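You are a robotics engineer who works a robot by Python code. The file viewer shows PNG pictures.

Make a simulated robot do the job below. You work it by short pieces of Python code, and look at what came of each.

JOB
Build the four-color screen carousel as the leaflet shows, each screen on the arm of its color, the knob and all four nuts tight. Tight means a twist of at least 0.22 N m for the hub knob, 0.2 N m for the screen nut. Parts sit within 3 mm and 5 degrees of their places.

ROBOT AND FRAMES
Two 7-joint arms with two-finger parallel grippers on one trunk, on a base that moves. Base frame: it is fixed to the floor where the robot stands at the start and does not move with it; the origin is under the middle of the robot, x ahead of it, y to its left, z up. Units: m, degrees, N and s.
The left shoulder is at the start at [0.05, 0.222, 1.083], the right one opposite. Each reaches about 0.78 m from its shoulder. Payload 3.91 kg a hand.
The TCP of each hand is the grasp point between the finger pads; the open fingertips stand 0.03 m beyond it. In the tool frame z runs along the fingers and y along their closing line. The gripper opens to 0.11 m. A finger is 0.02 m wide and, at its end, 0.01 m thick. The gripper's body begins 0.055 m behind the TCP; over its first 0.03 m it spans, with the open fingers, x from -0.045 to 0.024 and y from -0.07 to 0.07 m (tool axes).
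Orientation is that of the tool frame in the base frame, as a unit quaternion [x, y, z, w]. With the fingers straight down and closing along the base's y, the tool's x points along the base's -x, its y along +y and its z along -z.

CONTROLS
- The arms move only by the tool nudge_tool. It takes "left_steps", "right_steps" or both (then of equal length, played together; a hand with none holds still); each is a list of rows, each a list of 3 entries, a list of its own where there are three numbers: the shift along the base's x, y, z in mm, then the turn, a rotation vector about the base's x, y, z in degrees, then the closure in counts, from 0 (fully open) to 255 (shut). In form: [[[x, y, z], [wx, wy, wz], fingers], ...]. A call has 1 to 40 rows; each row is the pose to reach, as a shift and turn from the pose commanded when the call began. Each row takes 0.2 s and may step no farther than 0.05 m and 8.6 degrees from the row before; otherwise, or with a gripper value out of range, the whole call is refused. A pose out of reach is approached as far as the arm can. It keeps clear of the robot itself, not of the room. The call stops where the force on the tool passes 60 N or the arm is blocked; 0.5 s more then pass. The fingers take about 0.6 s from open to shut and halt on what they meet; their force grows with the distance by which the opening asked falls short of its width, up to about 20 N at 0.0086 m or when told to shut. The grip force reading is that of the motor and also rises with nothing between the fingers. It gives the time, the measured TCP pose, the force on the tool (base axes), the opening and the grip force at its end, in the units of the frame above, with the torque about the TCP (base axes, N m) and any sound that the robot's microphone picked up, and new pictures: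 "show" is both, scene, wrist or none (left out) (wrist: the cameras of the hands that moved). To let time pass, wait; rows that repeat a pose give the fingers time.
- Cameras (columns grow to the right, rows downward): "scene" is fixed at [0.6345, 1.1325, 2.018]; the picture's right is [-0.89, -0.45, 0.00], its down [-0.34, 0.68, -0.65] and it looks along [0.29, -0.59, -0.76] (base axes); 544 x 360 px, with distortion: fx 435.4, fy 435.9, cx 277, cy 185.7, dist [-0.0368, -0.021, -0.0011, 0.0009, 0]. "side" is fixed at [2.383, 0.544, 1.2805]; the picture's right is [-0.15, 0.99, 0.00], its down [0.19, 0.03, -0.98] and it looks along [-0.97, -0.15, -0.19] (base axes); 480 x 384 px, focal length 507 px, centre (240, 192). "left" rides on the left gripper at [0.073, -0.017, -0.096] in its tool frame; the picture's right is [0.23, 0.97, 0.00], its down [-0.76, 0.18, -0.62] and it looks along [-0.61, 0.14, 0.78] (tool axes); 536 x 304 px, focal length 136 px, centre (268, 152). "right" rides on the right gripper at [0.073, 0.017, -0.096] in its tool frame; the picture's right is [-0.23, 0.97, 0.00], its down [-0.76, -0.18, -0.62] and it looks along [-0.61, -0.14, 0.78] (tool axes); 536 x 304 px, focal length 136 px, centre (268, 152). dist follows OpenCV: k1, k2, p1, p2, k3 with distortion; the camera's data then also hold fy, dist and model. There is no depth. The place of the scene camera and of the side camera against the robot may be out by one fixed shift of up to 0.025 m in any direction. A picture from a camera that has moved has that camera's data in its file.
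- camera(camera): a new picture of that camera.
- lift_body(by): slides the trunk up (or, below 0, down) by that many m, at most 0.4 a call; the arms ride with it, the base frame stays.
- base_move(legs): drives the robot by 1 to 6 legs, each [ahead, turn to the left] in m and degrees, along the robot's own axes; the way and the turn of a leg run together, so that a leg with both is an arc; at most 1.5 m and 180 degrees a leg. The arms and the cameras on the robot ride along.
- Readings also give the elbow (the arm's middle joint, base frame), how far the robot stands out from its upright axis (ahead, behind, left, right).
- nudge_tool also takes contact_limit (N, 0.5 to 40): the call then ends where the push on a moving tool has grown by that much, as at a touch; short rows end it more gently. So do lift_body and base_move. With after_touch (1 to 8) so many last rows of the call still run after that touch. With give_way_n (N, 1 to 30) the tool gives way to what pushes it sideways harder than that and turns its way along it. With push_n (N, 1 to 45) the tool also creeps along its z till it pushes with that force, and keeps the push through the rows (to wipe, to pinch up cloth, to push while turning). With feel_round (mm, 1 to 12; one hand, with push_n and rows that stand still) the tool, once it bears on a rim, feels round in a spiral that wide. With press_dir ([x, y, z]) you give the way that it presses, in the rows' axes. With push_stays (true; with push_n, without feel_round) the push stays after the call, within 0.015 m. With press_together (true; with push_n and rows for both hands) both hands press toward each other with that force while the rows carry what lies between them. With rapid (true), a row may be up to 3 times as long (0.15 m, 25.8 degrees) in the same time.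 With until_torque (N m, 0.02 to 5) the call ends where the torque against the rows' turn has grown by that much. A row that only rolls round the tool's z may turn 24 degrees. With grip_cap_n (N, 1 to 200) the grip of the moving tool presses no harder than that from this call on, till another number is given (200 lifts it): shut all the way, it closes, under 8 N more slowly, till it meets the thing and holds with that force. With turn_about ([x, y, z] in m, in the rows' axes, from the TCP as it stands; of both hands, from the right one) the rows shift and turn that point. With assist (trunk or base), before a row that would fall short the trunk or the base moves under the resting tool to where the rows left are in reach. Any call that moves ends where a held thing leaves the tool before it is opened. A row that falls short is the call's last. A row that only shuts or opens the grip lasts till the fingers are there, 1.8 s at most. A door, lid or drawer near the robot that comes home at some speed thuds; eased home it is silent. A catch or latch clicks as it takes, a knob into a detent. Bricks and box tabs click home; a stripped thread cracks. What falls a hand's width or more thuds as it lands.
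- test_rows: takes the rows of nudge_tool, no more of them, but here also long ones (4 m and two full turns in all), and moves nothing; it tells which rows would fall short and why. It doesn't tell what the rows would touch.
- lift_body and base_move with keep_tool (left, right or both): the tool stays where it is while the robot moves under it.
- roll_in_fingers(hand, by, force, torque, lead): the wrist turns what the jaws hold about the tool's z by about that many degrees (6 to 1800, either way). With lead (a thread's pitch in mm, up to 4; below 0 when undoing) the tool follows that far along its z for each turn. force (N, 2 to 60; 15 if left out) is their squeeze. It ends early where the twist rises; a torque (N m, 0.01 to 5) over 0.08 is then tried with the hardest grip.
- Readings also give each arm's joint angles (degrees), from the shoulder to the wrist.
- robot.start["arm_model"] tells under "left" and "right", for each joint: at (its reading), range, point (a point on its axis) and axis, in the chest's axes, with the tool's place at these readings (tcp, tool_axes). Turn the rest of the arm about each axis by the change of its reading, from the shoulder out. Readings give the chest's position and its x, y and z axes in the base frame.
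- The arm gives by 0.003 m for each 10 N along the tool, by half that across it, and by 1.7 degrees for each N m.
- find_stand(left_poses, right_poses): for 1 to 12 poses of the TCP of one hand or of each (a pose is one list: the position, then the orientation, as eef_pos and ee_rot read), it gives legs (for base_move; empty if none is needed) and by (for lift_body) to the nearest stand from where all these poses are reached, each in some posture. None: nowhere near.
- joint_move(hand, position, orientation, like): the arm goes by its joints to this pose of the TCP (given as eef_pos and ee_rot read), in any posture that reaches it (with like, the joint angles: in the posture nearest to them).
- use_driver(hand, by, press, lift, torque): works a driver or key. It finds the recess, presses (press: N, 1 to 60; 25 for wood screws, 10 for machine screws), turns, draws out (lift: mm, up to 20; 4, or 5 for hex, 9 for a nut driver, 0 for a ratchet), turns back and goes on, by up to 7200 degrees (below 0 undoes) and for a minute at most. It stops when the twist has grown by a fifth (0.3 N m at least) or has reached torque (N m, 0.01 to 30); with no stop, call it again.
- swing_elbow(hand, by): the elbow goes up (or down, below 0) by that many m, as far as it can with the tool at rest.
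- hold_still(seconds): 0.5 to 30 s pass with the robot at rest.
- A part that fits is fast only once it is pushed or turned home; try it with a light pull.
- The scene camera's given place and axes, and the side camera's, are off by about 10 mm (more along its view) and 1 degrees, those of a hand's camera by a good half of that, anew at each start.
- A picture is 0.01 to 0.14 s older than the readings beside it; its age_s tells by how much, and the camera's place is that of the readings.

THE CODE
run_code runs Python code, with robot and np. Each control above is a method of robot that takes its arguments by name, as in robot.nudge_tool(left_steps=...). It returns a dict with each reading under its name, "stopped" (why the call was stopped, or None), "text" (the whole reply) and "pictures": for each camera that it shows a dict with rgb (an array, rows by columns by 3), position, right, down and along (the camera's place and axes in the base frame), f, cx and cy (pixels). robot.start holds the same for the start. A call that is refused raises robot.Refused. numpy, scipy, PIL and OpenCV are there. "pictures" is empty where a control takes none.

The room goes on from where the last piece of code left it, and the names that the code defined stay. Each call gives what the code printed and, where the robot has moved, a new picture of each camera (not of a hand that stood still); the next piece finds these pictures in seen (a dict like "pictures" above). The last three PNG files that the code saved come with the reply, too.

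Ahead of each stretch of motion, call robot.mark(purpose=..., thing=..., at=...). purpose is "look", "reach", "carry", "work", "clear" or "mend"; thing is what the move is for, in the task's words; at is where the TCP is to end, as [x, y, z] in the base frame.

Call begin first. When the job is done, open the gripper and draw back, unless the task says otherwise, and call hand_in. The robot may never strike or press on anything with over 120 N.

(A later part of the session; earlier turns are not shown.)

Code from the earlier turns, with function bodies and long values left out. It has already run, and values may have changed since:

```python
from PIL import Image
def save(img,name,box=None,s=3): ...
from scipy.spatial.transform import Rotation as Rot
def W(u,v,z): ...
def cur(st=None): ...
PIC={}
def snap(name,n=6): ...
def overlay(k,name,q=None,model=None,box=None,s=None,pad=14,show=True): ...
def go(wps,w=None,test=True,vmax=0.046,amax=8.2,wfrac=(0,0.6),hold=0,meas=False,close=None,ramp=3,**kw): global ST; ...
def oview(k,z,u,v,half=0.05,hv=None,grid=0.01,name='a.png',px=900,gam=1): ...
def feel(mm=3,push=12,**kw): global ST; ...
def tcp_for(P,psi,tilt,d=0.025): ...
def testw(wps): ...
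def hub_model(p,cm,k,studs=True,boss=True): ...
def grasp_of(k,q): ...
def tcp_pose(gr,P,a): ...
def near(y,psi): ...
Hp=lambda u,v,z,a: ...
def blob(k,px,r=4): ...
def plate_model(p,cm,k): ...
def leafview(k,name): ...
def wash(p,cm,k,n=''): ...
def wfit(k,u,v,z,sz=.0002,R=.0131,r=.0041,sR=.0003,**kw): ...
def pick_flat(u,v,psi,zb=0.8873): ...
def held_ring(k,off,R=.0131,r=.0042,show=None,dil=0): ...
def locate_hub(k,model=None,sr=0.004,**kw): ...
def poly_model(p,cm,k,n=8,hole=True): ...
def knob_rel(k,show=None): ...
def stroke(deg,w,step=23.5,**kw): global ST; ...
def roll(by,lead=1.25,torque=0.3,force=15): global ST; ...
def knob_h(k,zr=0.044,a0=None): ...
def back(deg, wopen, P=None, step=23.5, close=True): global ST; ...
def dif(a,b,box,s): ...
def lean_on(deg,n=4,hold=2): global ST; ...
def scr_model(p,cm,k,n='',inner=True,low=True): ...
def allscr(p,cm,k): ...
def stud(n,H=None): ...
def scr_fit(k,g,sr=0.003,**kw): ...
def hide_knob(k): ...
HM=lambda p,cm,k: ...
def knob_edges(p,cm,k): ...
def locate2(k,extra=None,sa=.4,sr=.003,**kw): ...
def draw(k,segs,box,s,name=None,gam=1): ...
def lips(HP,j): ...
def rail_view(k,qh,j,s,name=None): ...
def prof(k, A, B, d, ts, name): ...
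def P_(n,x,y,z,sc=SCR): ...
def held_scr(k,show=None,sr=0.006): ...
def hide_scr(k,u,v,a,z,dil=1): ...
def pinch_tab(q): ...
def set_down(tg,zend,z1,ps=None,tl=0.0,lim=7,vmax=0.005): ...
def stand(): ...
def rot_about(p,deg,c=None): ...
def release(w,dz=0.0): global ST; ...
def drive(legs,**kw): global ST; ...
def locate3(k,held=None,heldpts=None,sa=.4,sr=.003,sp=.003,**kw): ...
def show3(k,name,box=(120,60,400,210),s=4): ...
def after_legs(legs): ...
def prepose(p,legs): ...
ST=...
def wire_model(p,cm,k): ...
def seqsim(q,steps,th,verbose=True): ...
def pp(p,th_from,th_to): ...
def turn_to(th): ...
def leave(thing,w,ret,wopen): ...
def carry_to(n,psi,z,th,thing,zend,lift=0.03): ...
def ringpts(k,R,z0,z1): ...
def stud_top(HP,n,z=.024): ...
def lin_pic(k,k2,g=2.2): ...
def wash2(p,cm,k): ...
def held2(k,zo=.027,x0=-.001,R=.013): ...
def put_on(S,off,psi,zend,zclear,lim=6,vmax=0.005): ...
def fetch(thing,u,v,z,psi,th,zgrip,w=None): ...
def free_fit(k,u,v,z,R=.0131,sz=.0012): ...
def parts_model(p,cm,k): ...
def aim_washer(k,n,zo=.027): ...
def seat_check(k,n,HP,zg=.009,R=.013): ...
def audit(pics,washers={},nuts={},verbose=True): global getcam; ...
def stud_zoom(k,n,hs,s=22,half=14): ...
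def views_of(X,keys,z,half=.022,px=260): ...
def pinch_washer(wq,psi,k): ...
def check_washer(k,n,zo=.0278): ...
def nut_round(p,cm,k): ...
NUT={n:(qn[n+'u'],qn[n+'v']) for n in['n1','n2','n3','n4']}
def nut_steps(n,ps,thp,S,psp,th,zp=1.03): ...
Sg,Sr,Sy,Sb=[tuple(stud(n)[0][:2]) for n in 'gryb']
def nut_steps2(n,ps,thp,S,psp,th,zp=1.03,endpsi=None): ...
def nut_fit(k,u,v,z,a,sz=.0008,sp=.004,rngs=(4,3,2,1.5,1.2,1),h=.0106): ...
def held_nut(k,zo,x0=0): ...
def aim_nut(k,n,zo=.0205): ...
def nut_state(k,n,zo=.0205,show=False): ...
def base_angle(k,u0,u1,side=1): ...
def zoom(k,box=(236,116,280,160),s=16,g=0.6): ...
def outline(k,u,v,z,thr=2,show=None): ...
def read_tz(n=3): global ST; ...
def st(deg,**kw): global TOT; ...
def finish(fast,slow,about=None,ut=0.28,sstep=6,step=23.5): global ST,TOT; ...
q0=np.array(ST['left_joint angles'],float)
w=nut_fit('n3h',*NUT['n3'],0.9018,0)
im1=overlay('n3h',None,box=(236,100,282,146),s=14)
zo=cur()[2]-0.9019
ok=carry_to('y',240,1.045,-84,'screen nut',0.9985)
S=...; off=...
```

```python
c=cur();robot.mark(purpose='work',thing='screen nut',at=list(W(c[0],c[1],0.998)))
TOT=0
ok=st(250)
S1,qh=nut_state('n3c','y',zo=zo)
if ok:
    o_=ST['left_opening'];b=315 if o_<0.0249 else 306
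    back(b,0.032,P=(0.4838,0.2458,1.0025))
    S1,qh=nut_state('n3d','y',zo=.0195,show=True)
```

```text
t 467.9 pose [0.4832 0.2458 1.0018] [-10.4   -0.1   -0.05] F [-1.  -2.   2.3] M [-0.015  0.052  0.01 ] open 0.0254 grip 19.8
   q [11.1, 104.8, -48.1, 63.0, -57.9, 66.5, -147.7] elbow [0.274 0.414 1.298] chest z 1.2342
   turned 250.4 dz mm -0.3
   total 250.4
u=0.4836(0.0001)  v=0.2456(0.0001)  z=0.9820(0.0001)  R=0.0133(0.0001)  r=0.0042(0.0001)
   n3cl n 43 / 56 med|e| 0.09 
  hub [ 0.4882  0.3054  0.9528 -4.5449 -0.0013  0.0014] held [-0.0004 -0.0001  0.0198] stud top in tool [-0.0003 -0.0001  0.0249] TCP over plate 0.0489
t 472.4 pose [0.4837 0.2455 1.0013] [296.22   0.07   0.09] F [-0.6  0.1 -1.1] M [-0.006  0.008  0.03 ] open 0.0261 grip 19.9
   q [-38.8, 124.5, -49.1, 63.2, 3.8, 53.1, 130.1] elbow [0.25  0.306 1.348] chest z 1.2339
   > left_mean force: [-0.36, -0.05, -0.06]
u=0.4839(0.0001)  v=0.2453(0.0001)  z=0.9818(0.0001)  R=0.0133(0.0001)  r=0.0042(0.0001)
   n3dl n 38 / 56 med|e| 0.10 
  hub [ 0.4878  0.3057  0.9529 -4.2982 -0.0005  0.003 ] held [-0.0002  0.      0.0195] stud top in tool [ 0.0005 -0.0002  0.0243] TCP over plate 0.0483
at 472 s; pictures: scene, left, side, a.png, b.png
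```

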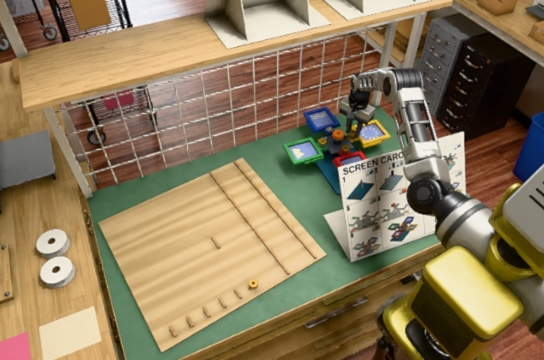

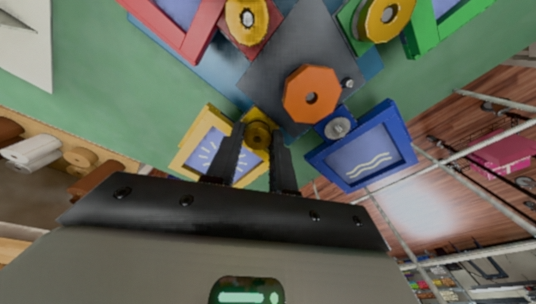

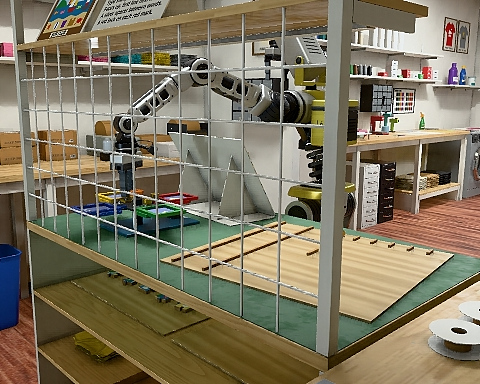

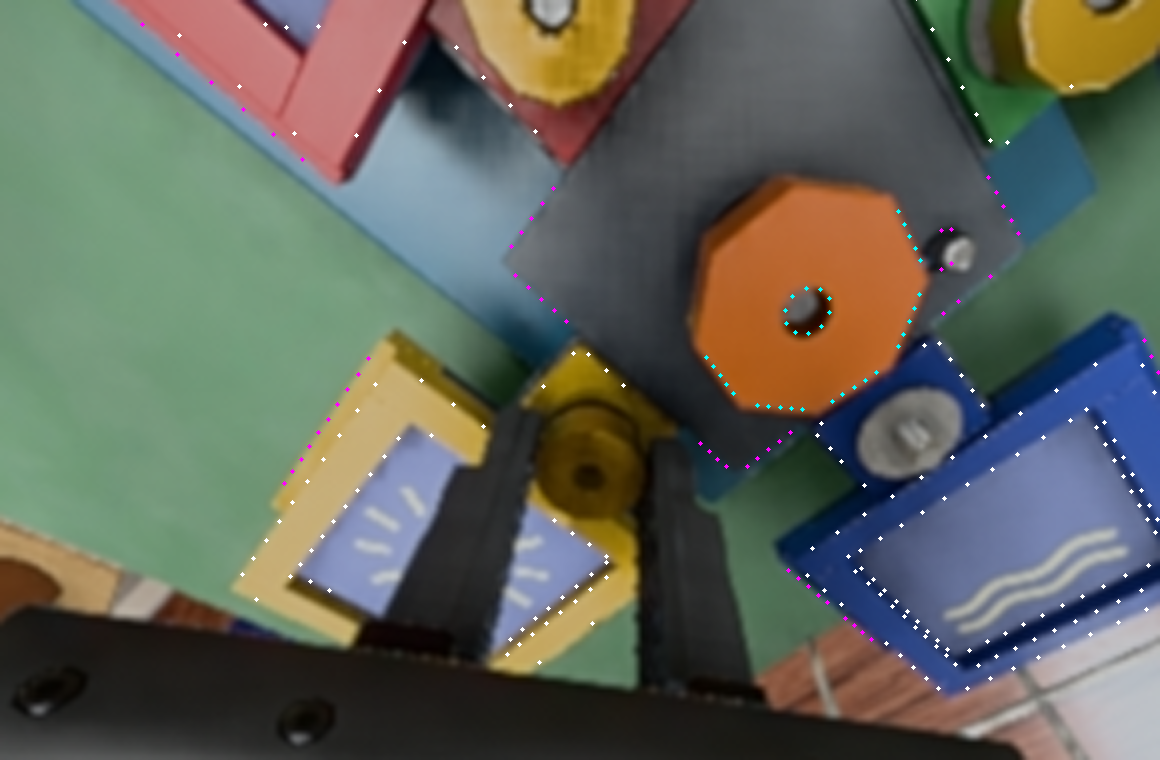

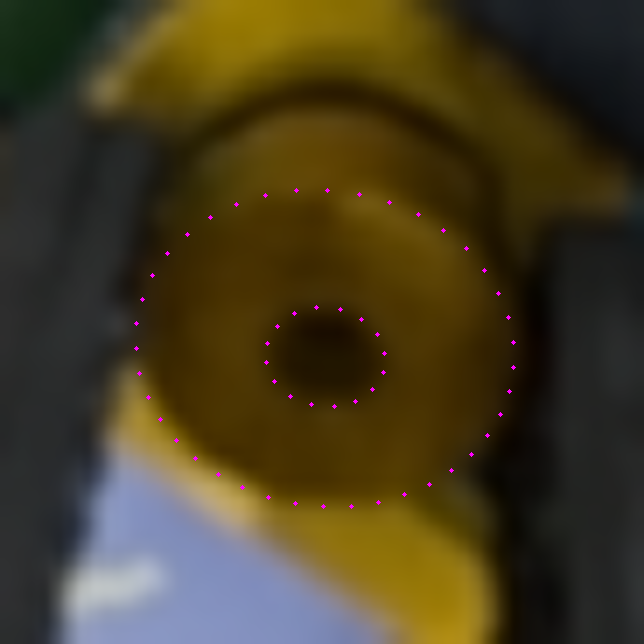

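```python
ok=st(305)
if ok:
    back(287.5,0.032,P=(0.4838,0.2458,1.0015))
    ok=st(292)
if ok:
    back(315,0.032,P=(0.4838,0.2458,1.0005))
S1,qh=nut_state('n3e','y',zo=.019,show=True)
```

```text
t 476.1 pose [0.4847 0.2454 1.0005] [-9.63  0.42  0.18] F [0.2 0.9 4.5] M [0.015 0.062 0.02 ] open 0.0261 grip 20.3
   q [12.9, 104.3, -48.9, 63.2, -59.4, 66.5, -146.1] elbow [0.276 0.42  1.292] chest z 1.2339
   turned 305.9 dz mm -0.8
   total 556.2
t 480.9 pose [0.4842 0.2465 0.9994] [278.84  -0.33  -0.34] F [-0.5 -0.2 -0.2] M [0.03 0.01 0.04] open 0.0245 grip 19.8
   q [-33.8, 121.3, -46.2, 62.4, -6.7, 53.9, 118.3] elbow [0.256 0.324 1.342] chest z 1.2339
   > left_mean force: [-0.04, 0.02, 0.19]
t 484.5 pose [0.4833 0.2468 0.9971] [-13.84  -0.36  -0.3 ] F [ 0.7 -0.6  2.8] M [0.018 0.026 0.04 ] open 0.0245 grip 19.9
   q [14.9, 103.5, -49.8, 62.6, -60.2, 67.5, -150.7] elbow [0.278 0.421 1.291] chest z 1.2339
   turned 292.7 dz mm -2.3
   total 848.9
t 489.1 pose [0.4848 0.2451 0.9989] [301.5    0.07   0.25] F [-0.5 -0.9  0.3] M [-0.012  0.016  0.02 ] open 0.0245 grip 20.2
   q [-33.9, 121.9, -46.7, 63.1, -5.8, 53.0, 140.7] elbow [0.252 0.322 1.344] chest z 1.2338
   > left_mean force: [-0.38, -0.09, 0.04]
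u=0.4840(0.0001)  v=0.2466(0.0001)  z=0.9799(0.0001)  R=0.0130(0.0001)  r=0.0043(0.0001)
   n3el n 35 / 56 med|e| 0.07 
  hub [ 0.4881  0.3063  0.9511 -4.2527 -0.0026  0.0003] held [0.0018 0.     0.019 ] stud top in tool [ 0.0018 -0.0003  0.0237] TCP over plate 0.0477
at 489 s; pictures: scene, left, side, a.png, b.png
```

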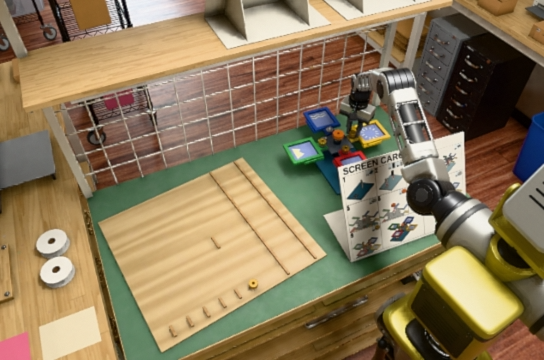

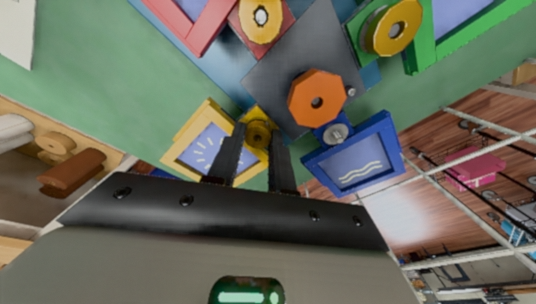

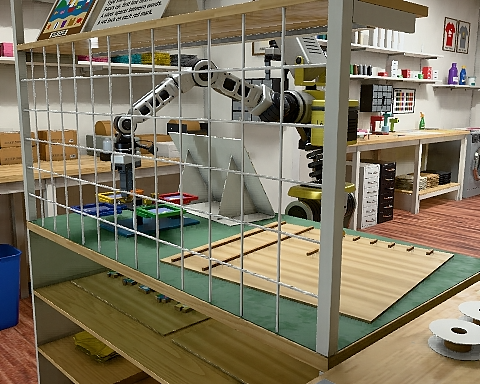

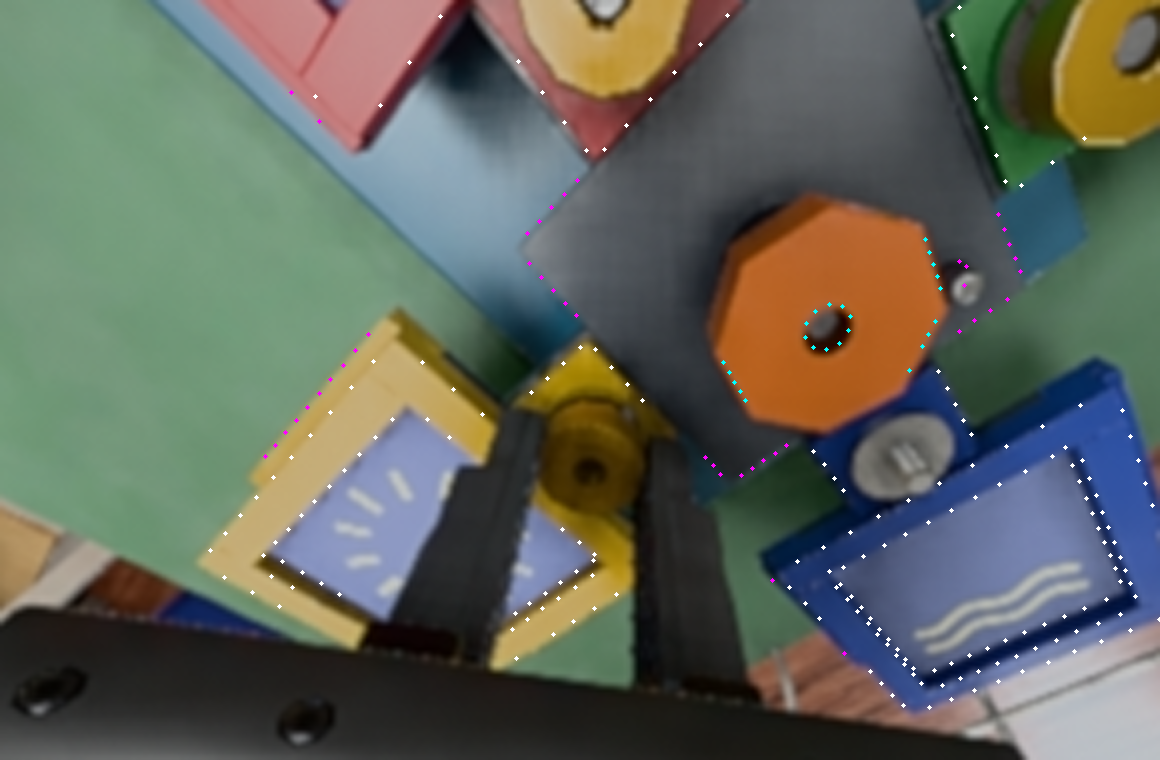

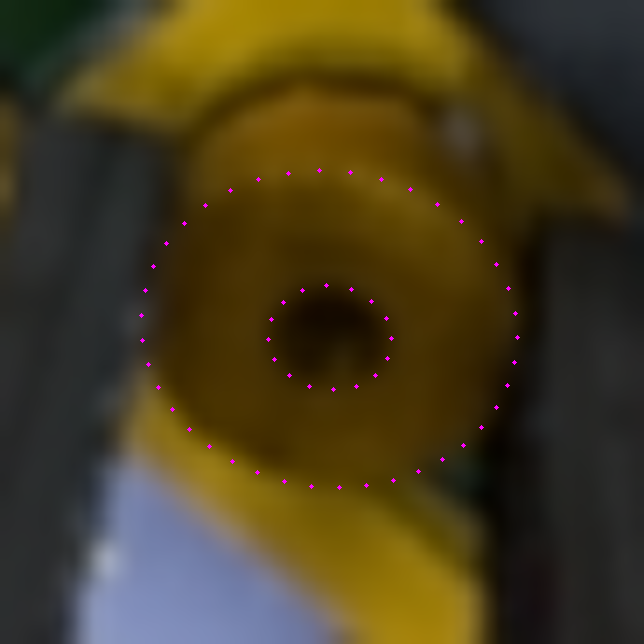

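```python
ab=Rot.from_quat(ST['left_ee_rot']).apply([0.0012,0,0]);ab[2]=0
finish(1055-TOT,84,about=ab)
if ST['stopped']:
    lean_on(4,n=2,hold=1)
    print([l for l in ST['text'].split('\n') if 'left_ft_torque' in l or 'sound' in l])
S1,qh=nut_state('n3f','y',zo=.02,show=True)
```

```text
t 493.5 pose [0.4849 0.2471 0.9998] [53.6 -0.   0. ] F [ 0.8 -1.3  0.2] M [-0.044 -0.008 -0.17 ] open 0.0245 grip 19.8
   q [9.3, 105.1, -47.7, 62.9, -56.7, 65.6, -84.1] elbow [0.276 0.416 1.298] chest z 1.2338
   > stopped in row 18 (left hand): the torque grew by the amount asked; the commanded pose is now the measured one
   turned 247.9 total 1096.8
t 494.3 pose [0.4849 0.2473 0.9998] [51.05  0.01  0.11] F [-0.5  0.9  1.2] M [-0.009 -0.07   0.39 ] open 0.0245 grip 20.0
   q [9.6, 104.9, -47.8, 62.8, -56.9, 65.7, -86.8] elbow [0.276 0.416 1.298] chest z 1.2339
   turned 2.5
['left_ft_torque: [-0.05, -0.05, 0.39]']
u=0.4842(0.0001)  v=0.2466(0.0001)  z=0.9798(0.0001)  R=0.0123(0.0001)  r=0.0040(0.0001)
   n3fl n 36 / 56 med|e| 0.14 
  hub [ 0.4888  0.3056  0.9527 -4.8861  0.0064  0.0025] held [0.001 0.    0.02 ] stud top in tool [ 0.0019 -0.0001  0.0235] TCP over plate 0.0475
at 494 s; pictures: scene, left, side, a.png, b.png
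```

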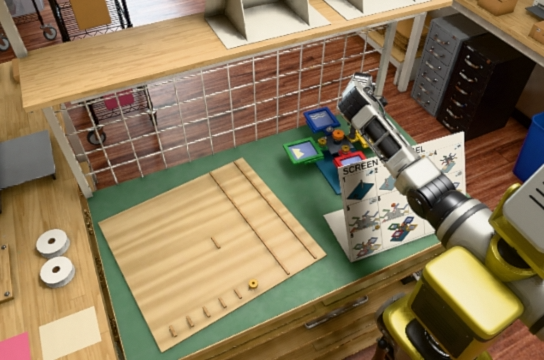

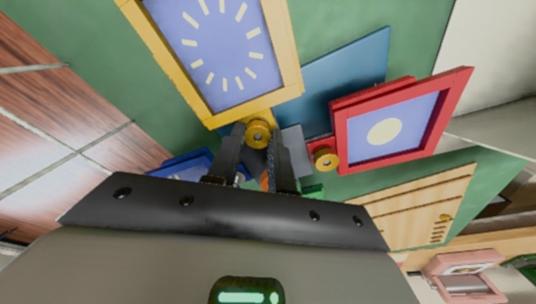

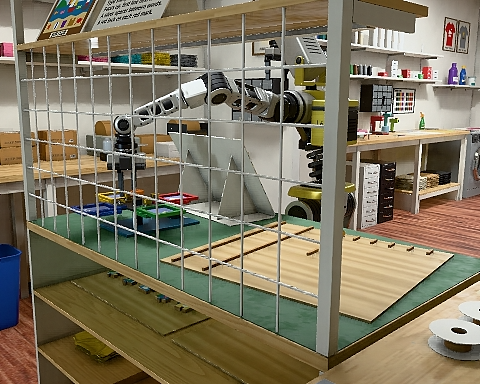

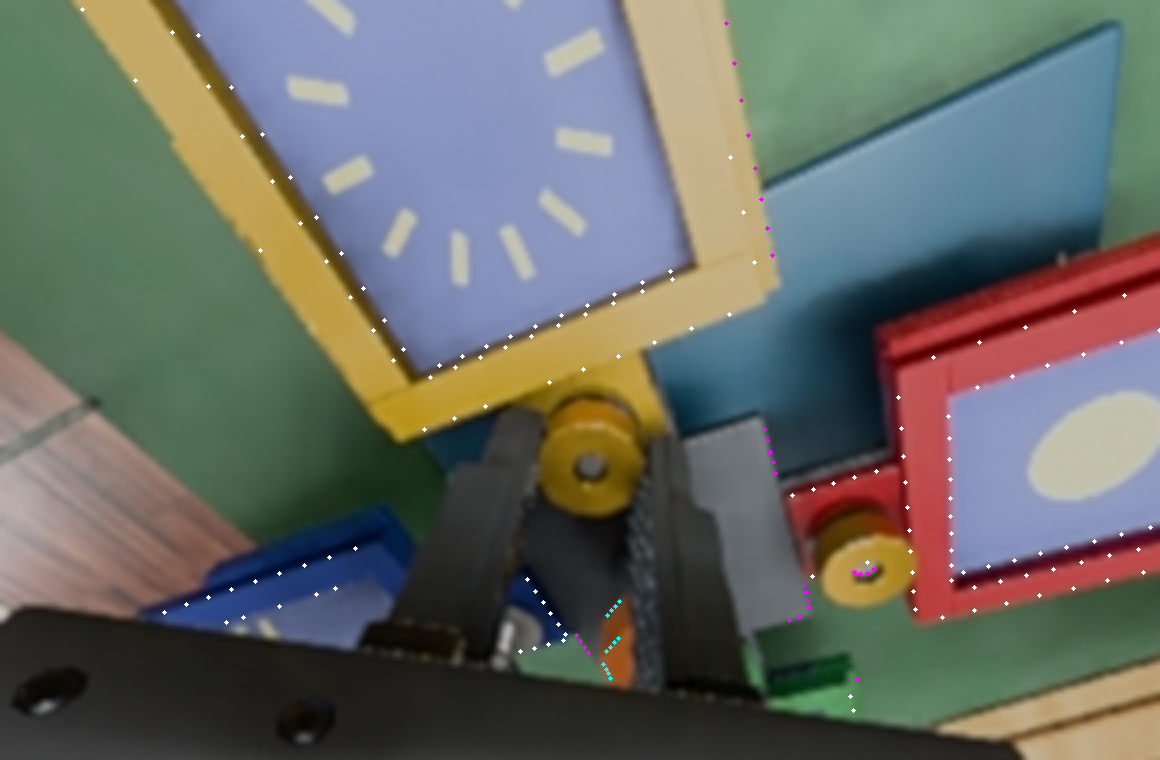

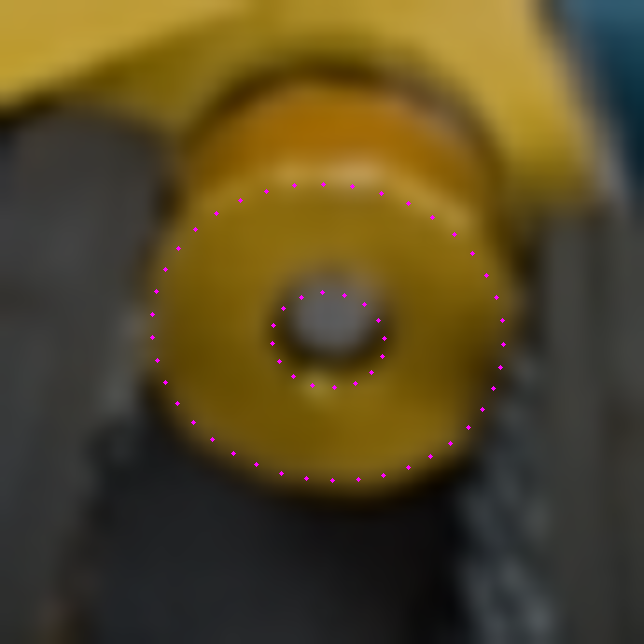

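```python
q0=np.array(ST['left_joint angles'],float)
for thp in (-36,-48,-58,-66):
    print('=====',thp)
    seqsim(q0,[(0.484,0.25,1.05,75),('turn',thp),(*NUT['n4'],0.945,180),(*NUT['n4'],0.922,180),pp((*Sb,1.035,235),thp,-87),('turn',-87),(*Sb,1.0,235),(*Sb,1.0,110),(*Sb,1.0,-10),(*Sb,1.0,170),(*Sb,1.0,305)],-84.2)
```

```text
===== -36
(0.484, 0.25, 1.05, 75.0, 0.0) [  8. 111. -46.  64. -52.  69. -64.] err 0.000 0.0 elbow [0.267 0.417 1.33 ] clear 0.146
-- turn to -36
(0.134, 0.79, 0.945, 180.0, 0.0) [  4. 131. -84. 122. -41.  12. -10.] err 0.000 0.0 elbow [0.063 0.764 1.414] clear 0.315
(0.134, 0.79, 0.922, 180.0, 0.0) [  0. 126. -83. 120. -42.   8.  -9.] err 0.000 0.0 elbow [0.08  0.768 1.395] clear 0.312
(0.345, 0.959, 1.035, 286.0, 0.0) [-27. 108. -54.  35.  -8.  72.  65.] err 0.000 0.0 elbow [0.136 0.773 1.297] clear 0.298
-- turn to -87
(0.548, 0.302, 1.0, 235.0, 0.0) [-32. 105. -48.  35. -10.  68.  66.] err 0.000 0.0 elbow [0.277 0.349 1.279] clear 0.126
(0.548, 0.302, 1.0, 110.0, 0.0) [-15. 101. -48.  35. -28.  70. -54.] err 0.000 0.0 elbow [0.28  0.369 1.273] clear 0.121
(0.548, 0.302, 1.0, -10.0, 0.0) [  -1.   99.  -51.   35.  -40.   72. -171.] err 0.000 0.0 elbow [0.281 0.38  1.266] clear 0.116
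(0.548, 0.302, 1.0, 170.0, 0.0) [-23. 103. -47.  35. -21.  69.   4.] err 0.000 0.0 elbow [0.279 0.361 1.276] clear 0.116
(0.548, 0.302, 1.0, 305.0, 0.0) [-41. 107. -50.  35.   2.  68. 132.] err 0.000 0.0 elbow [0.276 0.336 1.28 ] clear 0.124
===== -48
(0.484, 0.25, 1.05, 75.0, 0.0) [  8. 111. -46.  64. -52.  69. -64.] err 0.000 0.0 elbow [0.267 0.417 1.33 ] clear 0.146
-- turn to -48
(0.134, 0.79, 0.945, 180.0, 0.0) [  24.  135. -113.  119.  -32.   13.  -27.] err 0.000 0.0 elbow [0.064 0.743 1.411] clear 0.266
(0.134, 0.79, 0.922, 180.0, 0.0) [  26.  131. -115.  117.  -32.   10.  -27.] err 0.000 0.0 elbow [0.078 0.75  1.392] clear 0.285
(0.445, 0.825, 1.035, 274.0, 0.0) [-29. 109. -55.  35.  -5.  71.  64.] err 0.000 0.0 elbow [0.204 0.684 1.298] clear 0.227
-- turn to -87
(0.548, 0.302, 1.0, 235.0, 0.0) [-34. 105. -48.  35.  -7.  68.  65.] err 0.000 0.0 elbow [0.277 0.346 1.28 ] clear 0.126
(0.548, 0.302, 1.0, 110.0, 0.0) [-17. 102. -48.  35. -26.  70. -55.] err 0.000 0.0 elbow [0.279 0.367 1.274] clear 0.122
(0.548, 0.302, 1.0, -10.0, 0.0) [  -3.   99.  -51.   35.  -38.   71. -171.] err 0.000 0.0 elbow [0.28  0.379 1.267] clear 0.117
(0.548, 0.302, 1.0, 170.0, 0.0) [-25. 103. -47.  35. -18.  69.   3.] err 0.000 0.0 elbow [0.279 0.358 1.277] clear 0.117
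(0.548, 0.302, 1.0, 305.0, 0.0) [-43. 107. -51.  35.   5.  68. 131.] err 0.000 0.0 elbow [0.275 0.333 1.28 ] clear 0.124
===== -58
(0.484, 0.25, 1.05, 75.0, 0.0) [  8. 111. -46.  64. -52.  69. -64.] err 0.000 0.0 elbow [0.267 0.417 1.33 ] clear 0.146
-- turn to -58
(0.134, 0.79, 0.945, 180.0, 0.0) [  38.  143. -132.  114.  -29.   17.  -36.] err 0.000 0.0 elbow [0.057 0.721 1.405] clear 0.220
(0.134, 0.79, 0.922, 180.0, 0.0) [  41.  139. -135.  112.  -29.   14.  -36.] err 0.000 0.0 elbow [0.068 0.73  1.387] clear 0.268
(0.505, 0.7, 1.035, 264.0, 0.0) [-29. 109. -56.  35.  -4.  71.  64.] err 0.000 0.0 elbow [0.244 0.602 1.299] clear 0.175
-- turn to -87
(0.548, 0.302, 1.0, 235.0, 0.0) [-34. 105. -49.  35.  -6.  68.  65.] err 0.000 0.0 elbow [0.277 0.345 1.28 ] clear 0.126
(0.548, 0.302, 1.0, 110.0, 0.0) [-18. 102. -48.  35. -26.  69. -55.] err 0.000 0.0 elbow [0.279 0.366 1.274] clear 0.122
(0.548, 0.302, 1.0, -10.0, 0.0) [  -3.  100.  -50.   35.  -38.   71. -172.] err 0.000 0.0 elbow [0.28  0.379 1.267] clear 0.117
(0.548, 0.302, 1.0, 170.0, 0.0) [-25. 103. -47.  35. -17.  69.   3.] err 0.000 0.0 elbow [0.278 0.358 1.277] clear 0.117
(0.548, 0.302, 1.0, 305.0, 0.0) [-43. 108. -51.  35.   6.  68. 131.] err 0.000 0.0 elbow [0.275 0.332 1.28 ] clear 0.125
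===== -66
(0.484, 0.25, 1.05, 75.0, 0.0) [  8. 111. -46.  64. -52.  69. -64.] err 0.000 0.0 elbow [0.267 0.417 1.33 ] clear 0.146
-- turn to -66
(0.134, 0.79, 0.945, 180.0, 0.0) [  44.  147. -144.  108.  -15.   20.  -52.] err 0.000 0.0 elbow [0.067 0.694 1.399] clear 0.179
(0.134, 0.79, 0.922, 180.0, 0.0) [  47.  144. -146.  107.  -15.   18.  -52.] err 0.000 0.0 elbow [0.074 0.704 1.381] clear 0.258
(0.537, 0.593, 1.035, 256.0, 0.0) [-37. 111. -59.  36.   8.  71.  60.] err 0.000 0.0 elbow [0.268 0.519 1.299] clear 0.146
-- turn to -87
(0.548, 0.302, 1.0, 235.0, 0.0) [-44. 108. -51.  35.   6.  68.  61.] err 0.000 0.0 elbow [0.275 0.332 1.28 ] clear 0.126
(0.548, 0.302, 1.0, 110.0, 0.0) [-27. 104. -48.  35. -16.  68. -58.] err 0.000 0.0 elbow [0.278 0.356 1.278] clear 0.125
(0.548, 0.302, 1.0, -10.0, 0.0) [  -6.  100.  -50.   35.  -36.   71. -172.] err 0.000 0.0 elbow [0.28  0.377 1.268] clear 0.118
(0.548, 0.302, 1.0, 170.0, 0.0) [-29. 104. -48.  35. -14.  68.   2.] err 0.000 0.0 elbow [0.278 0.353 1.278] clear 0.118
(0.548, 0.302, 1.0, 305.0, 0.0) [-46. 108. -52.  35.  10.  68. 130.] err 0.000 0.0 elbow [0.274 0.327 1.279] clear 0.125
at 494 s; pictures: none, as the robot has not moved
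```

```python
r=leave('screen nut',0.033,(0.484,0.249,1.048,75),0.040)
snap('y_done');save(PIC['y_done']['rgb'],'c.png',box=(150,20,380,200),s=4)
r=fetch('screen nut',*NUT['n4'],0.945,190,-46,0.922,w=0.038)
snap('n4h',n=12);w=nut_fit('n4h',*NUT['n4'],0.9018,0)
im1=overlay('n4h',None,box=(236,100,282,146),s=14);Image.fromarray(im1).save('a.png')
oview('n4h',0.891,w['u'],w['v'],half=.07,name='b.png',px=700);
outline('n4h',w['u'],w['v'],w['z']);
```

```text
t 494.8 pose [0.4841 0.2479 0.9991] [50.36  0.01  0.11] F [-0.3 -0.7 -1.6] M [-0.014  0.002 -0.02 ] open 0.0324 grip 0.1
   q [9.7, 104.9, -47.9, 62.9, -57.0, 65.6, -87.3] elbow [0.275 0.412 1.296] chest z 1.2338
   > left_mean force: [0.47, -0.1, 0.63]
t 496.7 pose [0.4847 0.2488 1.0479] [75.06 -0.04 -0.11] F [ 0.1  0.2 -0.4] M [ 0.004 -0.022 -0.01 ] open 0.0392 grip 0.0
   q [7.8, 111.2, -46.1, 64.0, -52.3, 69.1, -63.9] elbow [0.266 0.417 1.33 ] chest z 1.2338
   err mm [ 0.7 -0.2 -0.1] rows 6
t 498.9 pose [0.4366 0.7265 1.0468] [112.71  -0.05  -0.25] F [0.4 0.7 0.7] M [-0.018  0.024  0.02 ] open 0.0392 grip 0.1
   q [7.9, 111.1, -46.2, 64.0, -52.2, 69.0, -64.0] elbow [0.163 0.726 1.329] chest z 1.2338
   stand (array([-0.2373,  0.4164]), -46.7)
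(0.24, 0.768, 1.006, 162.947, 0.0) [ 18. 137. -88. 109. -36.  33. -27.] err 0.000 0.0 elbow [0.073 0.726 1.428] clear 0.271
(0.134, 0.79, 0.945, 190.0, 0.0) [  21.  134. -110.  120.  -30.   13.  -18.] err 0.000 0.0 elbow [0.067 0.743 1.412] clear 0.288
t 501.6 pose [0.1331 0.7933 0.9447] [190.21  -0.03   0.11] F [-0.3  0.1 -0.3] M [-0.046 -0.023  0.02 ] open 0.0376 grip 0.1
   q [22.2, 134.4, -110.9, 119.4, -30.2, 13.2, -18.1] elbow [0.07  0.746 1.413] chest z 1.2338
   err mm [-1.1  2.9 -0.3] rows 11
u=0.1341(0.0004)  v=0.7907(0.0001)  z=0.9020(0.0007)  R=0.0133(0.0001)  r=0.0039(0.0001)
   n4h n 51 / 56 med|e| 0.16 
   in tool [0.0005 0.0026 0.0427]
n4h amp mm, corner angle: {6: (np.float64(0.104), np.float64(35.0)), 8: (np.float64(0.176), np.float64(14.7)), 10: (np.float64(0.211), np.float64(8.8)), 12: (np.float64(0.029), np.float64(18.3)), 16: (np.float64(0.152), np.float64(21.0))} mean R 0.0132
at 502 s; pictures: scene, right, left, side, c.png, a.png, b.png
```

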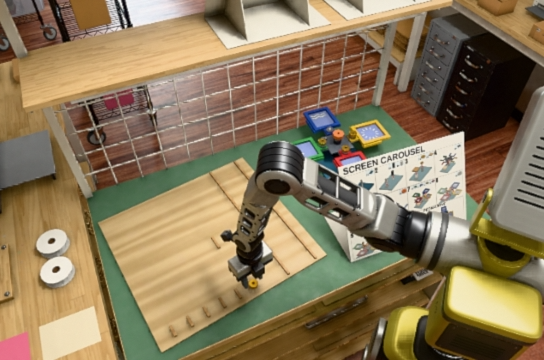

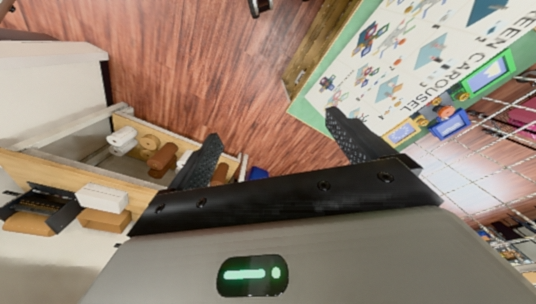

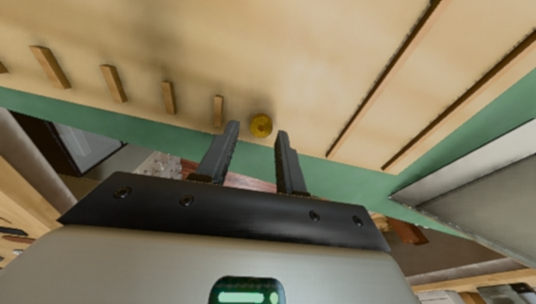

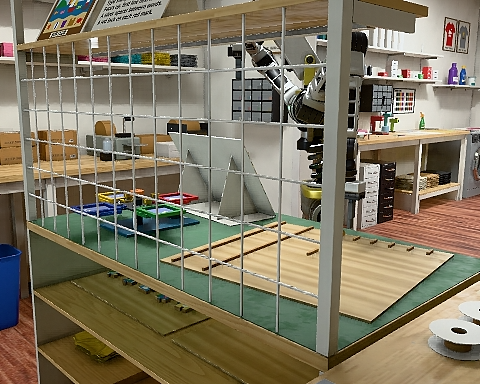

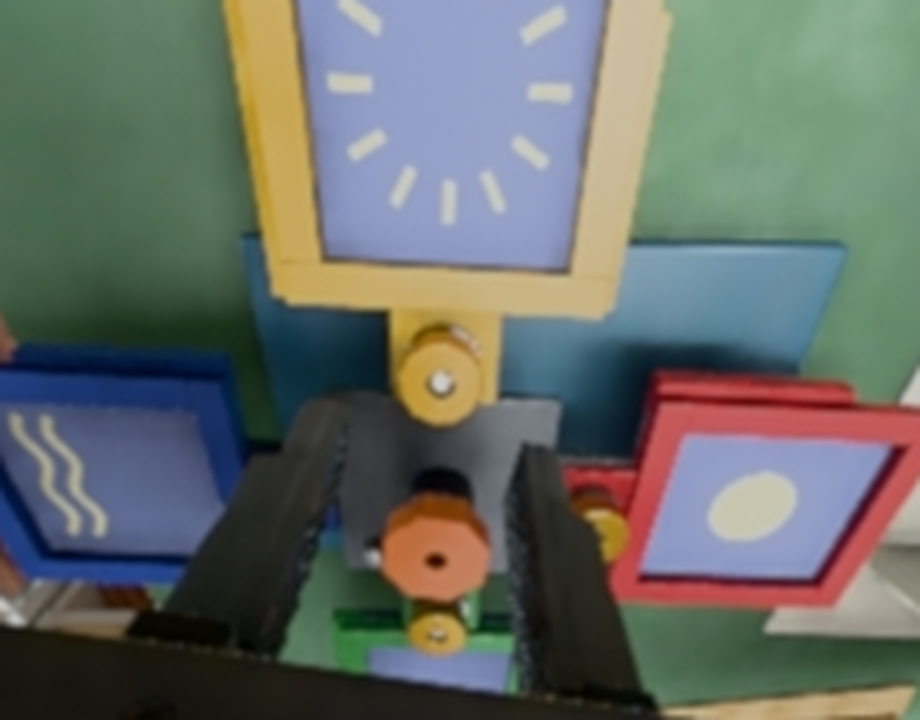

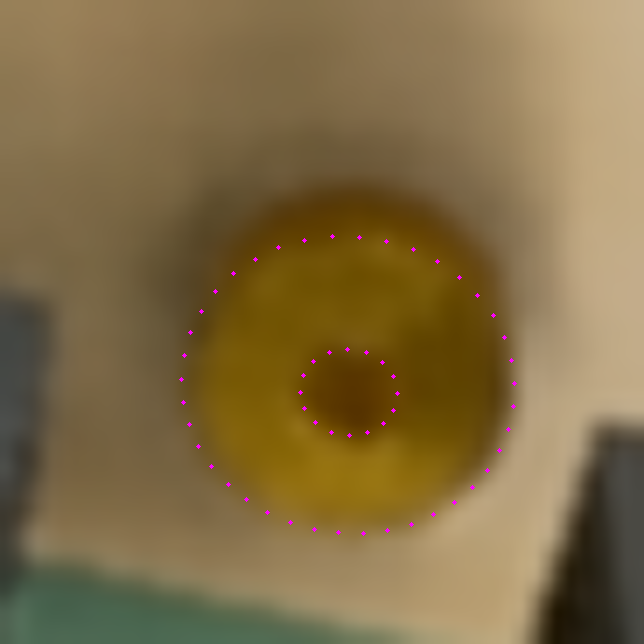

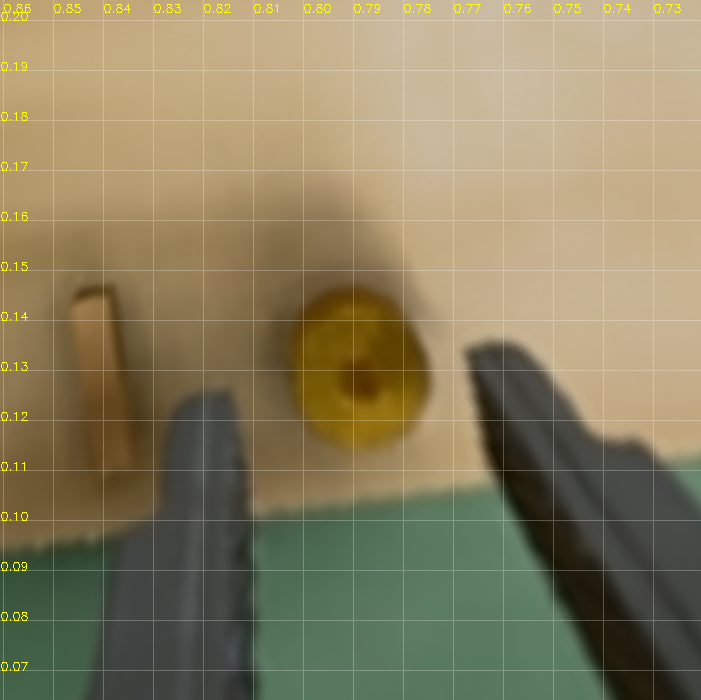

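```python
r=go([(w['u'],w['v'],0.935,192),(w['u'],w['v'],0.922,193)],w=0.035,meas=True,vmax=0.02,close=0.0)
zo=cur()[2]-0.9019;print('zo',zo)
assert 0.023<ST['left_opening']<0.028
ok=carry_to('b',250,1.036,-87,'screen nut',0.9985)
if ok: off,S,qh,HP=aim_nut('n4a','b',zo=zo)
```

```text
t 503.0 pose [0.1349 0.7896 0.9222] [192.9   -0.05   0.22] F [-0.2 -0.7  0.2] M [ 0.006 -0.008 -0.01 ] open 0.0261 grip 20.2
   q [21.9, 129.5, -111.7, 118.0, -28.6, 9.6, -15.7] elbow [0.08  0.751 1.392] chest z 1.2338
   > left_mean force: [-0.15, 0.34, 0.19]
   err mm [ 0.8 -1.1  0.2] rows 5
zo 0.020299999999999985
(0.548, 0.302, 1.036, 250.0, 0.0) [-33. 111. -58.  37.   3.  71.  77.] err 0.000 0.0 elbow [0.272 0.336 1.302] clear 0.143
(0.548, 0.302, 0.998, 250.0, 0.0) [-40. 107. -50.  35.   1.  68.  77.] err 0.000 0.0 elbow [0.276 0.338 1.279] clear 0.126
t 506.6 pose [0.4358 0.8379 1.0372] [290.51   0.18   0.44] F [ 0.3 -0.1 -0.7] M [ 0.    0.   -0.02] open 0.0259 grip 19.9
   q [-32.9, 111.0, -58.3, 37.0, 3.3, 70.1, 76.9] elbow [0.204 0.686 1.304] chest z 1.2338
   err mm [-0.5  0.7  1.2] rows 15
t 509.0 pose [0.5463 0.2938 1.0364] [249.66   0.13   0.44] F [ 0.  -0.7 -0.5] M [-0.004  0.022 -0.03 ] open 0.0259 grip 20.0
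   q [-32.7, 111.0, -58.4, 37.2, 3.2, 70.0, 76.9] elbow [0.272 0.333 1.305] chest z 1.2338
   stand (array([-0.2414,  0.4171]), -87.5)
u=0.5463(0.0001)  v=0.2934(0.0001)  z=1.0161(0.0001)  R=0.0131(0.0001)  r=0.0042(0.0001)
   n4al n 41 / 56 med|e| 0.11 
hub [ 0.4872  0.3052  0.9522 -4.4638 -0.0008  0.0018] held [-0.0004 -0.0001  0.0203] stud in tool [ 0.0067 -0.0022  0.0603]
at 509 s; pictures: scene, right, left, side, a.png, b.png
```

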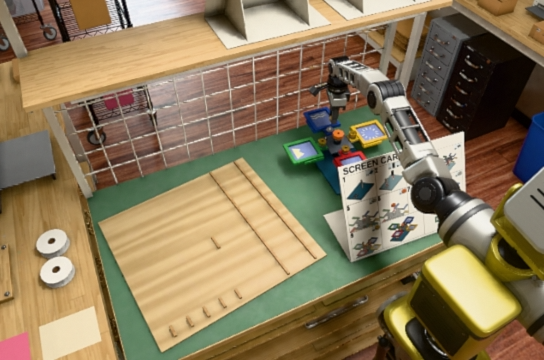

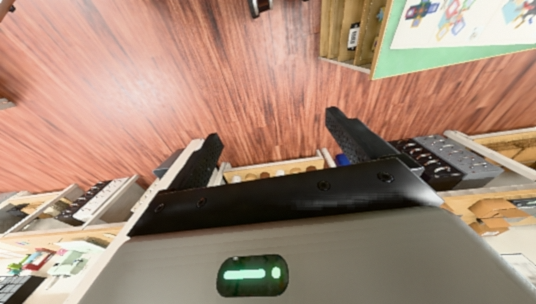

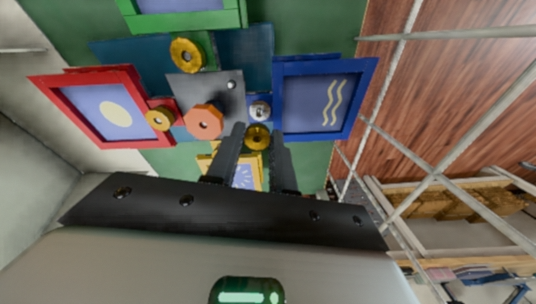

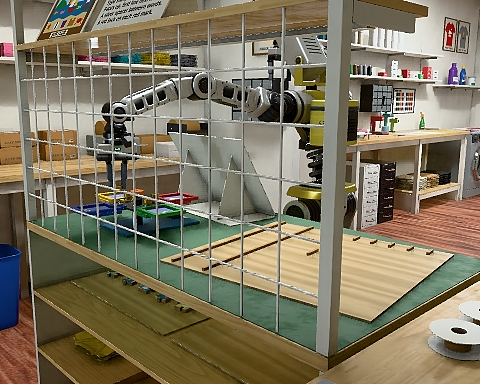

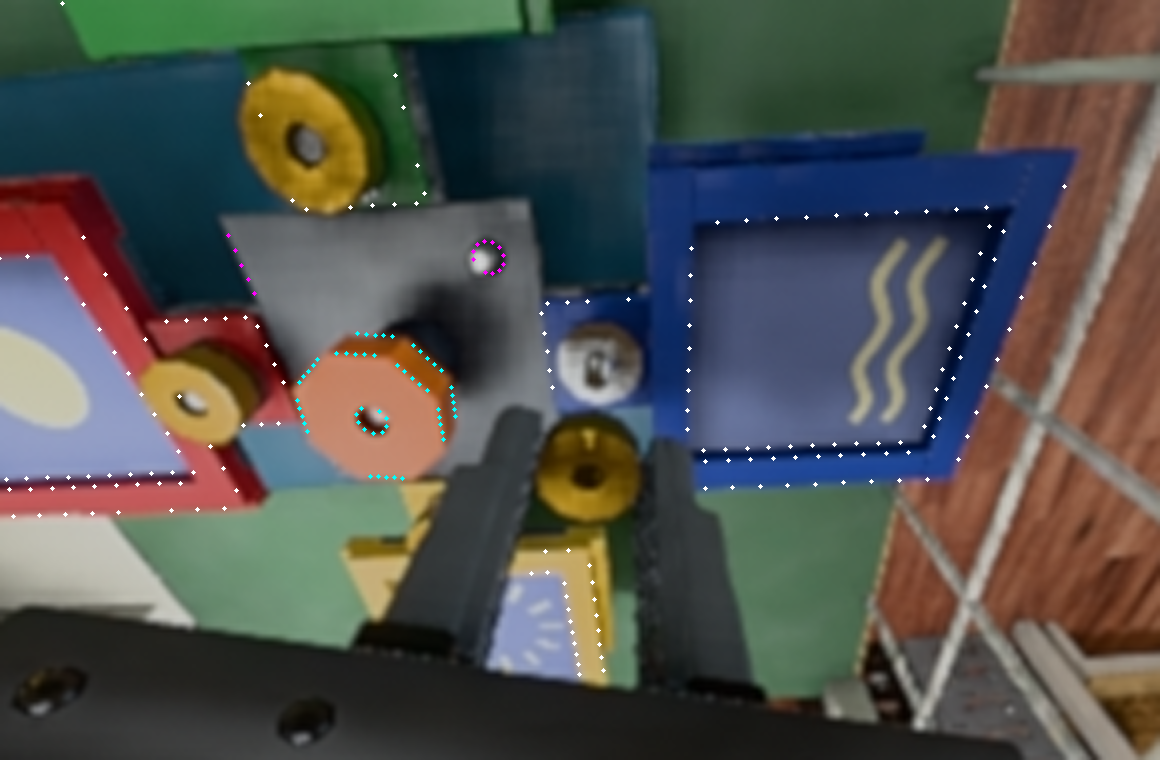

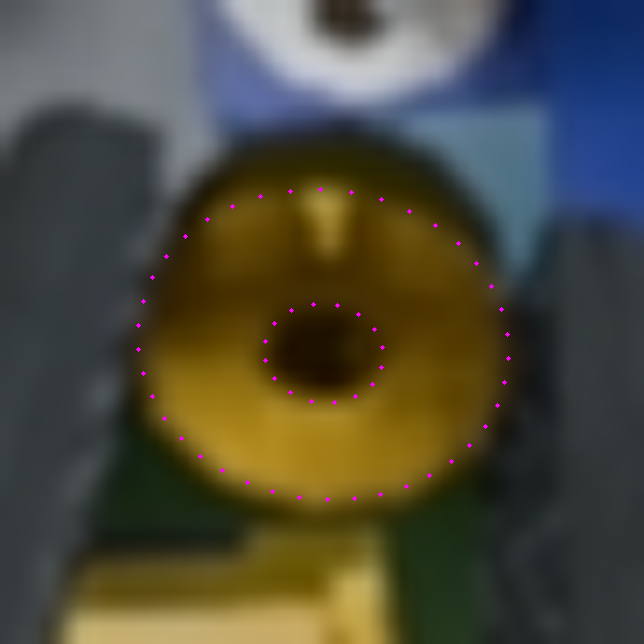

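```python
r=put_on(S,off,250,1.0003,1.0145,lim=7)
S1,qh=nut_state('n4b','b',zo=zo,show=True)
```

```text
aim 0.5472 0.3009 1.0003
t 511.2 pose [0.5486 0.3022 1.0038] [250.24  -0.25  -0.05] F [0.7 2.3 5.9] M [0.051 0.065 0.01 ] open 0.0258 grip 20.1
   q [-38.5, 106.4, -51.1, 34.4, 0.6, 68.4, 77.6] elbow [0.277 0.335 1.28 ] chest z 1.2342
   err mm [1.4 1.4 3.5] rows 9
u=0.5486(0.0001)  v=0.3024(0.0001)  z=0.9835(0.0001)  R=0.0130(0.0001)  r=0.0044(0.0001)
   n4bl n 40 / 56 med|e| 0.14 
  hub [ 0.4883  0.3065  0.9529 -4.5007  0.0006  0.0029] held [0.0001 0.     0.0203] stud top in tool [-0.0007 -0.0002  0.0271] TCP over plate 0.0511
at 511 s; pictures: scene, left, side, a.png, b.png
```

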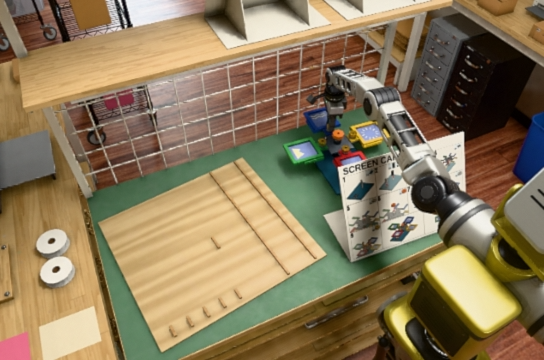

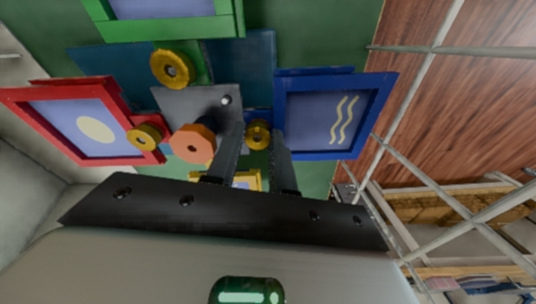

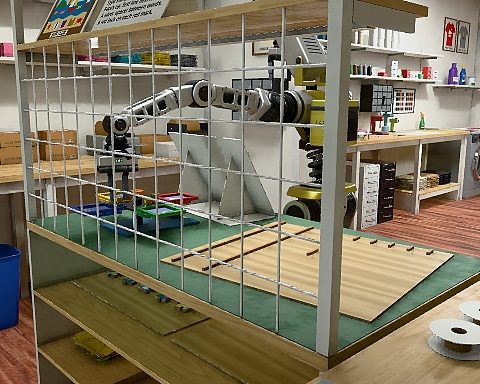

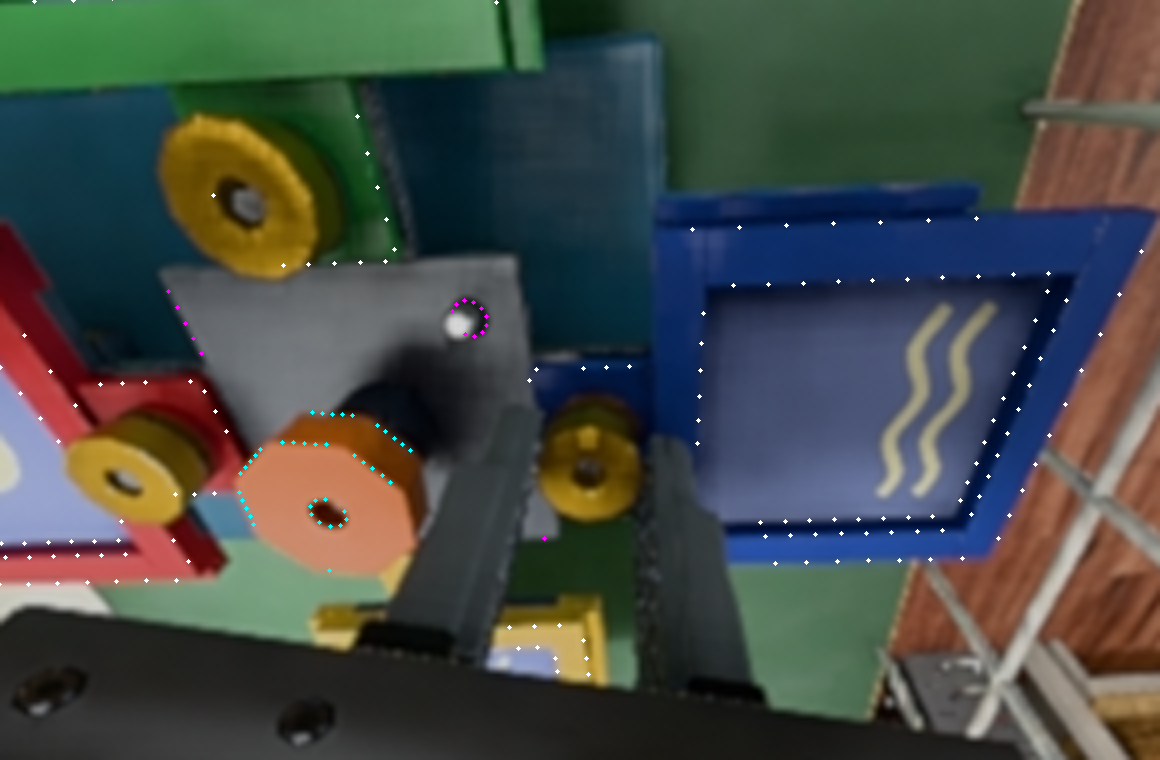

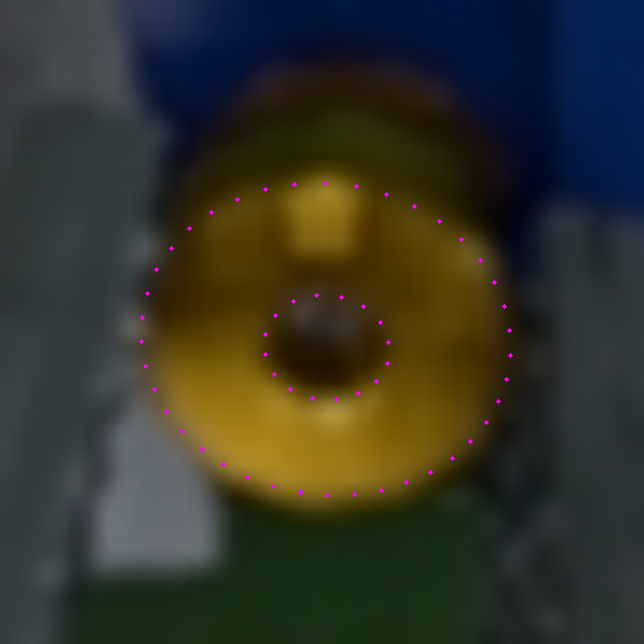

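```python
c=cur();robot.mark(purpose='work',thing='screen nut',at=list(W(c[0],c[1],0.998)))
TOT=0
ok=st(238)
S1,qh=nut_state('n4c','b',zo=zo)
if ok:
    o_=ST['left_opening'];b=315 if o_<0.0249 else 302
    back(b,0.032,P=(0.5482,0.3016,1.0025))
    S1,qh=nut_state('n4d','b',zo=.0195,show=True)
```

```text
t 514.2 pose [0.5484 0.3008 1.0026] [11.62  0.16 -0.2 ] F [1.5 0.9 3.8] M [ 0.018 -0.024  0.02 ] open 0.0258 grip 20.0
   q [-0.9, 100.2, -54.3, 35.5, -36.3, 70.8, -150.2] elbow [0.283 0.379 1.273] chest z 1.2341
   turned 238.6 dz mm -1.2
   total 238.6
u=0.5488(0.0001)  v=0.3007(0.0001)  z=0.9823(0.0001)  R=0.0134(0.0001)  r=0.0041(0.0001)
   n4cl n 43 / 56 med|e| 0.11 
  hub [ 0.4891  0.3058  0.9527 -4.7166 -0.0014  0.0019] held [-0.0003 -0.0001  0.0203] stud top in tool [-0.0005  0.0001  0.026 ] TCP over plate 0.05
t 518.7 pose [0.548  0.3014 1.0006] [314.15  -0.16   0.01] F [-2.  -0.9  0.1] M [-0.041  0.07   0.04 ] open 0.0263 grip 20.0
   q [-39.2, 107.1, -52.7, 35.3, 3.3, 67.9, 140.6] elbow [0.276 0.336 1.281] chest z 1.2323
   > left_mean force: [-1.54, 0.16, 0.13]
u=0.5490(0.0001)  v=0.3003(0.0001)  z=0.9811(0.0001)  R=0.0134(0.0001)  r=0.0041(0.0001)
   n4dl n 42 / 56 med|e| 0.10 
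  hub [ 0.4883  0.305   0.9528 -4.3449  0.0028  0.0061] held [-0.0015 -0.      0.0195] stud top in tool [-0.001  -0.0005  0.0241] TCP over plate 0.0481
at 519 s; pictures: scene, left, side, a.png, b.png
```

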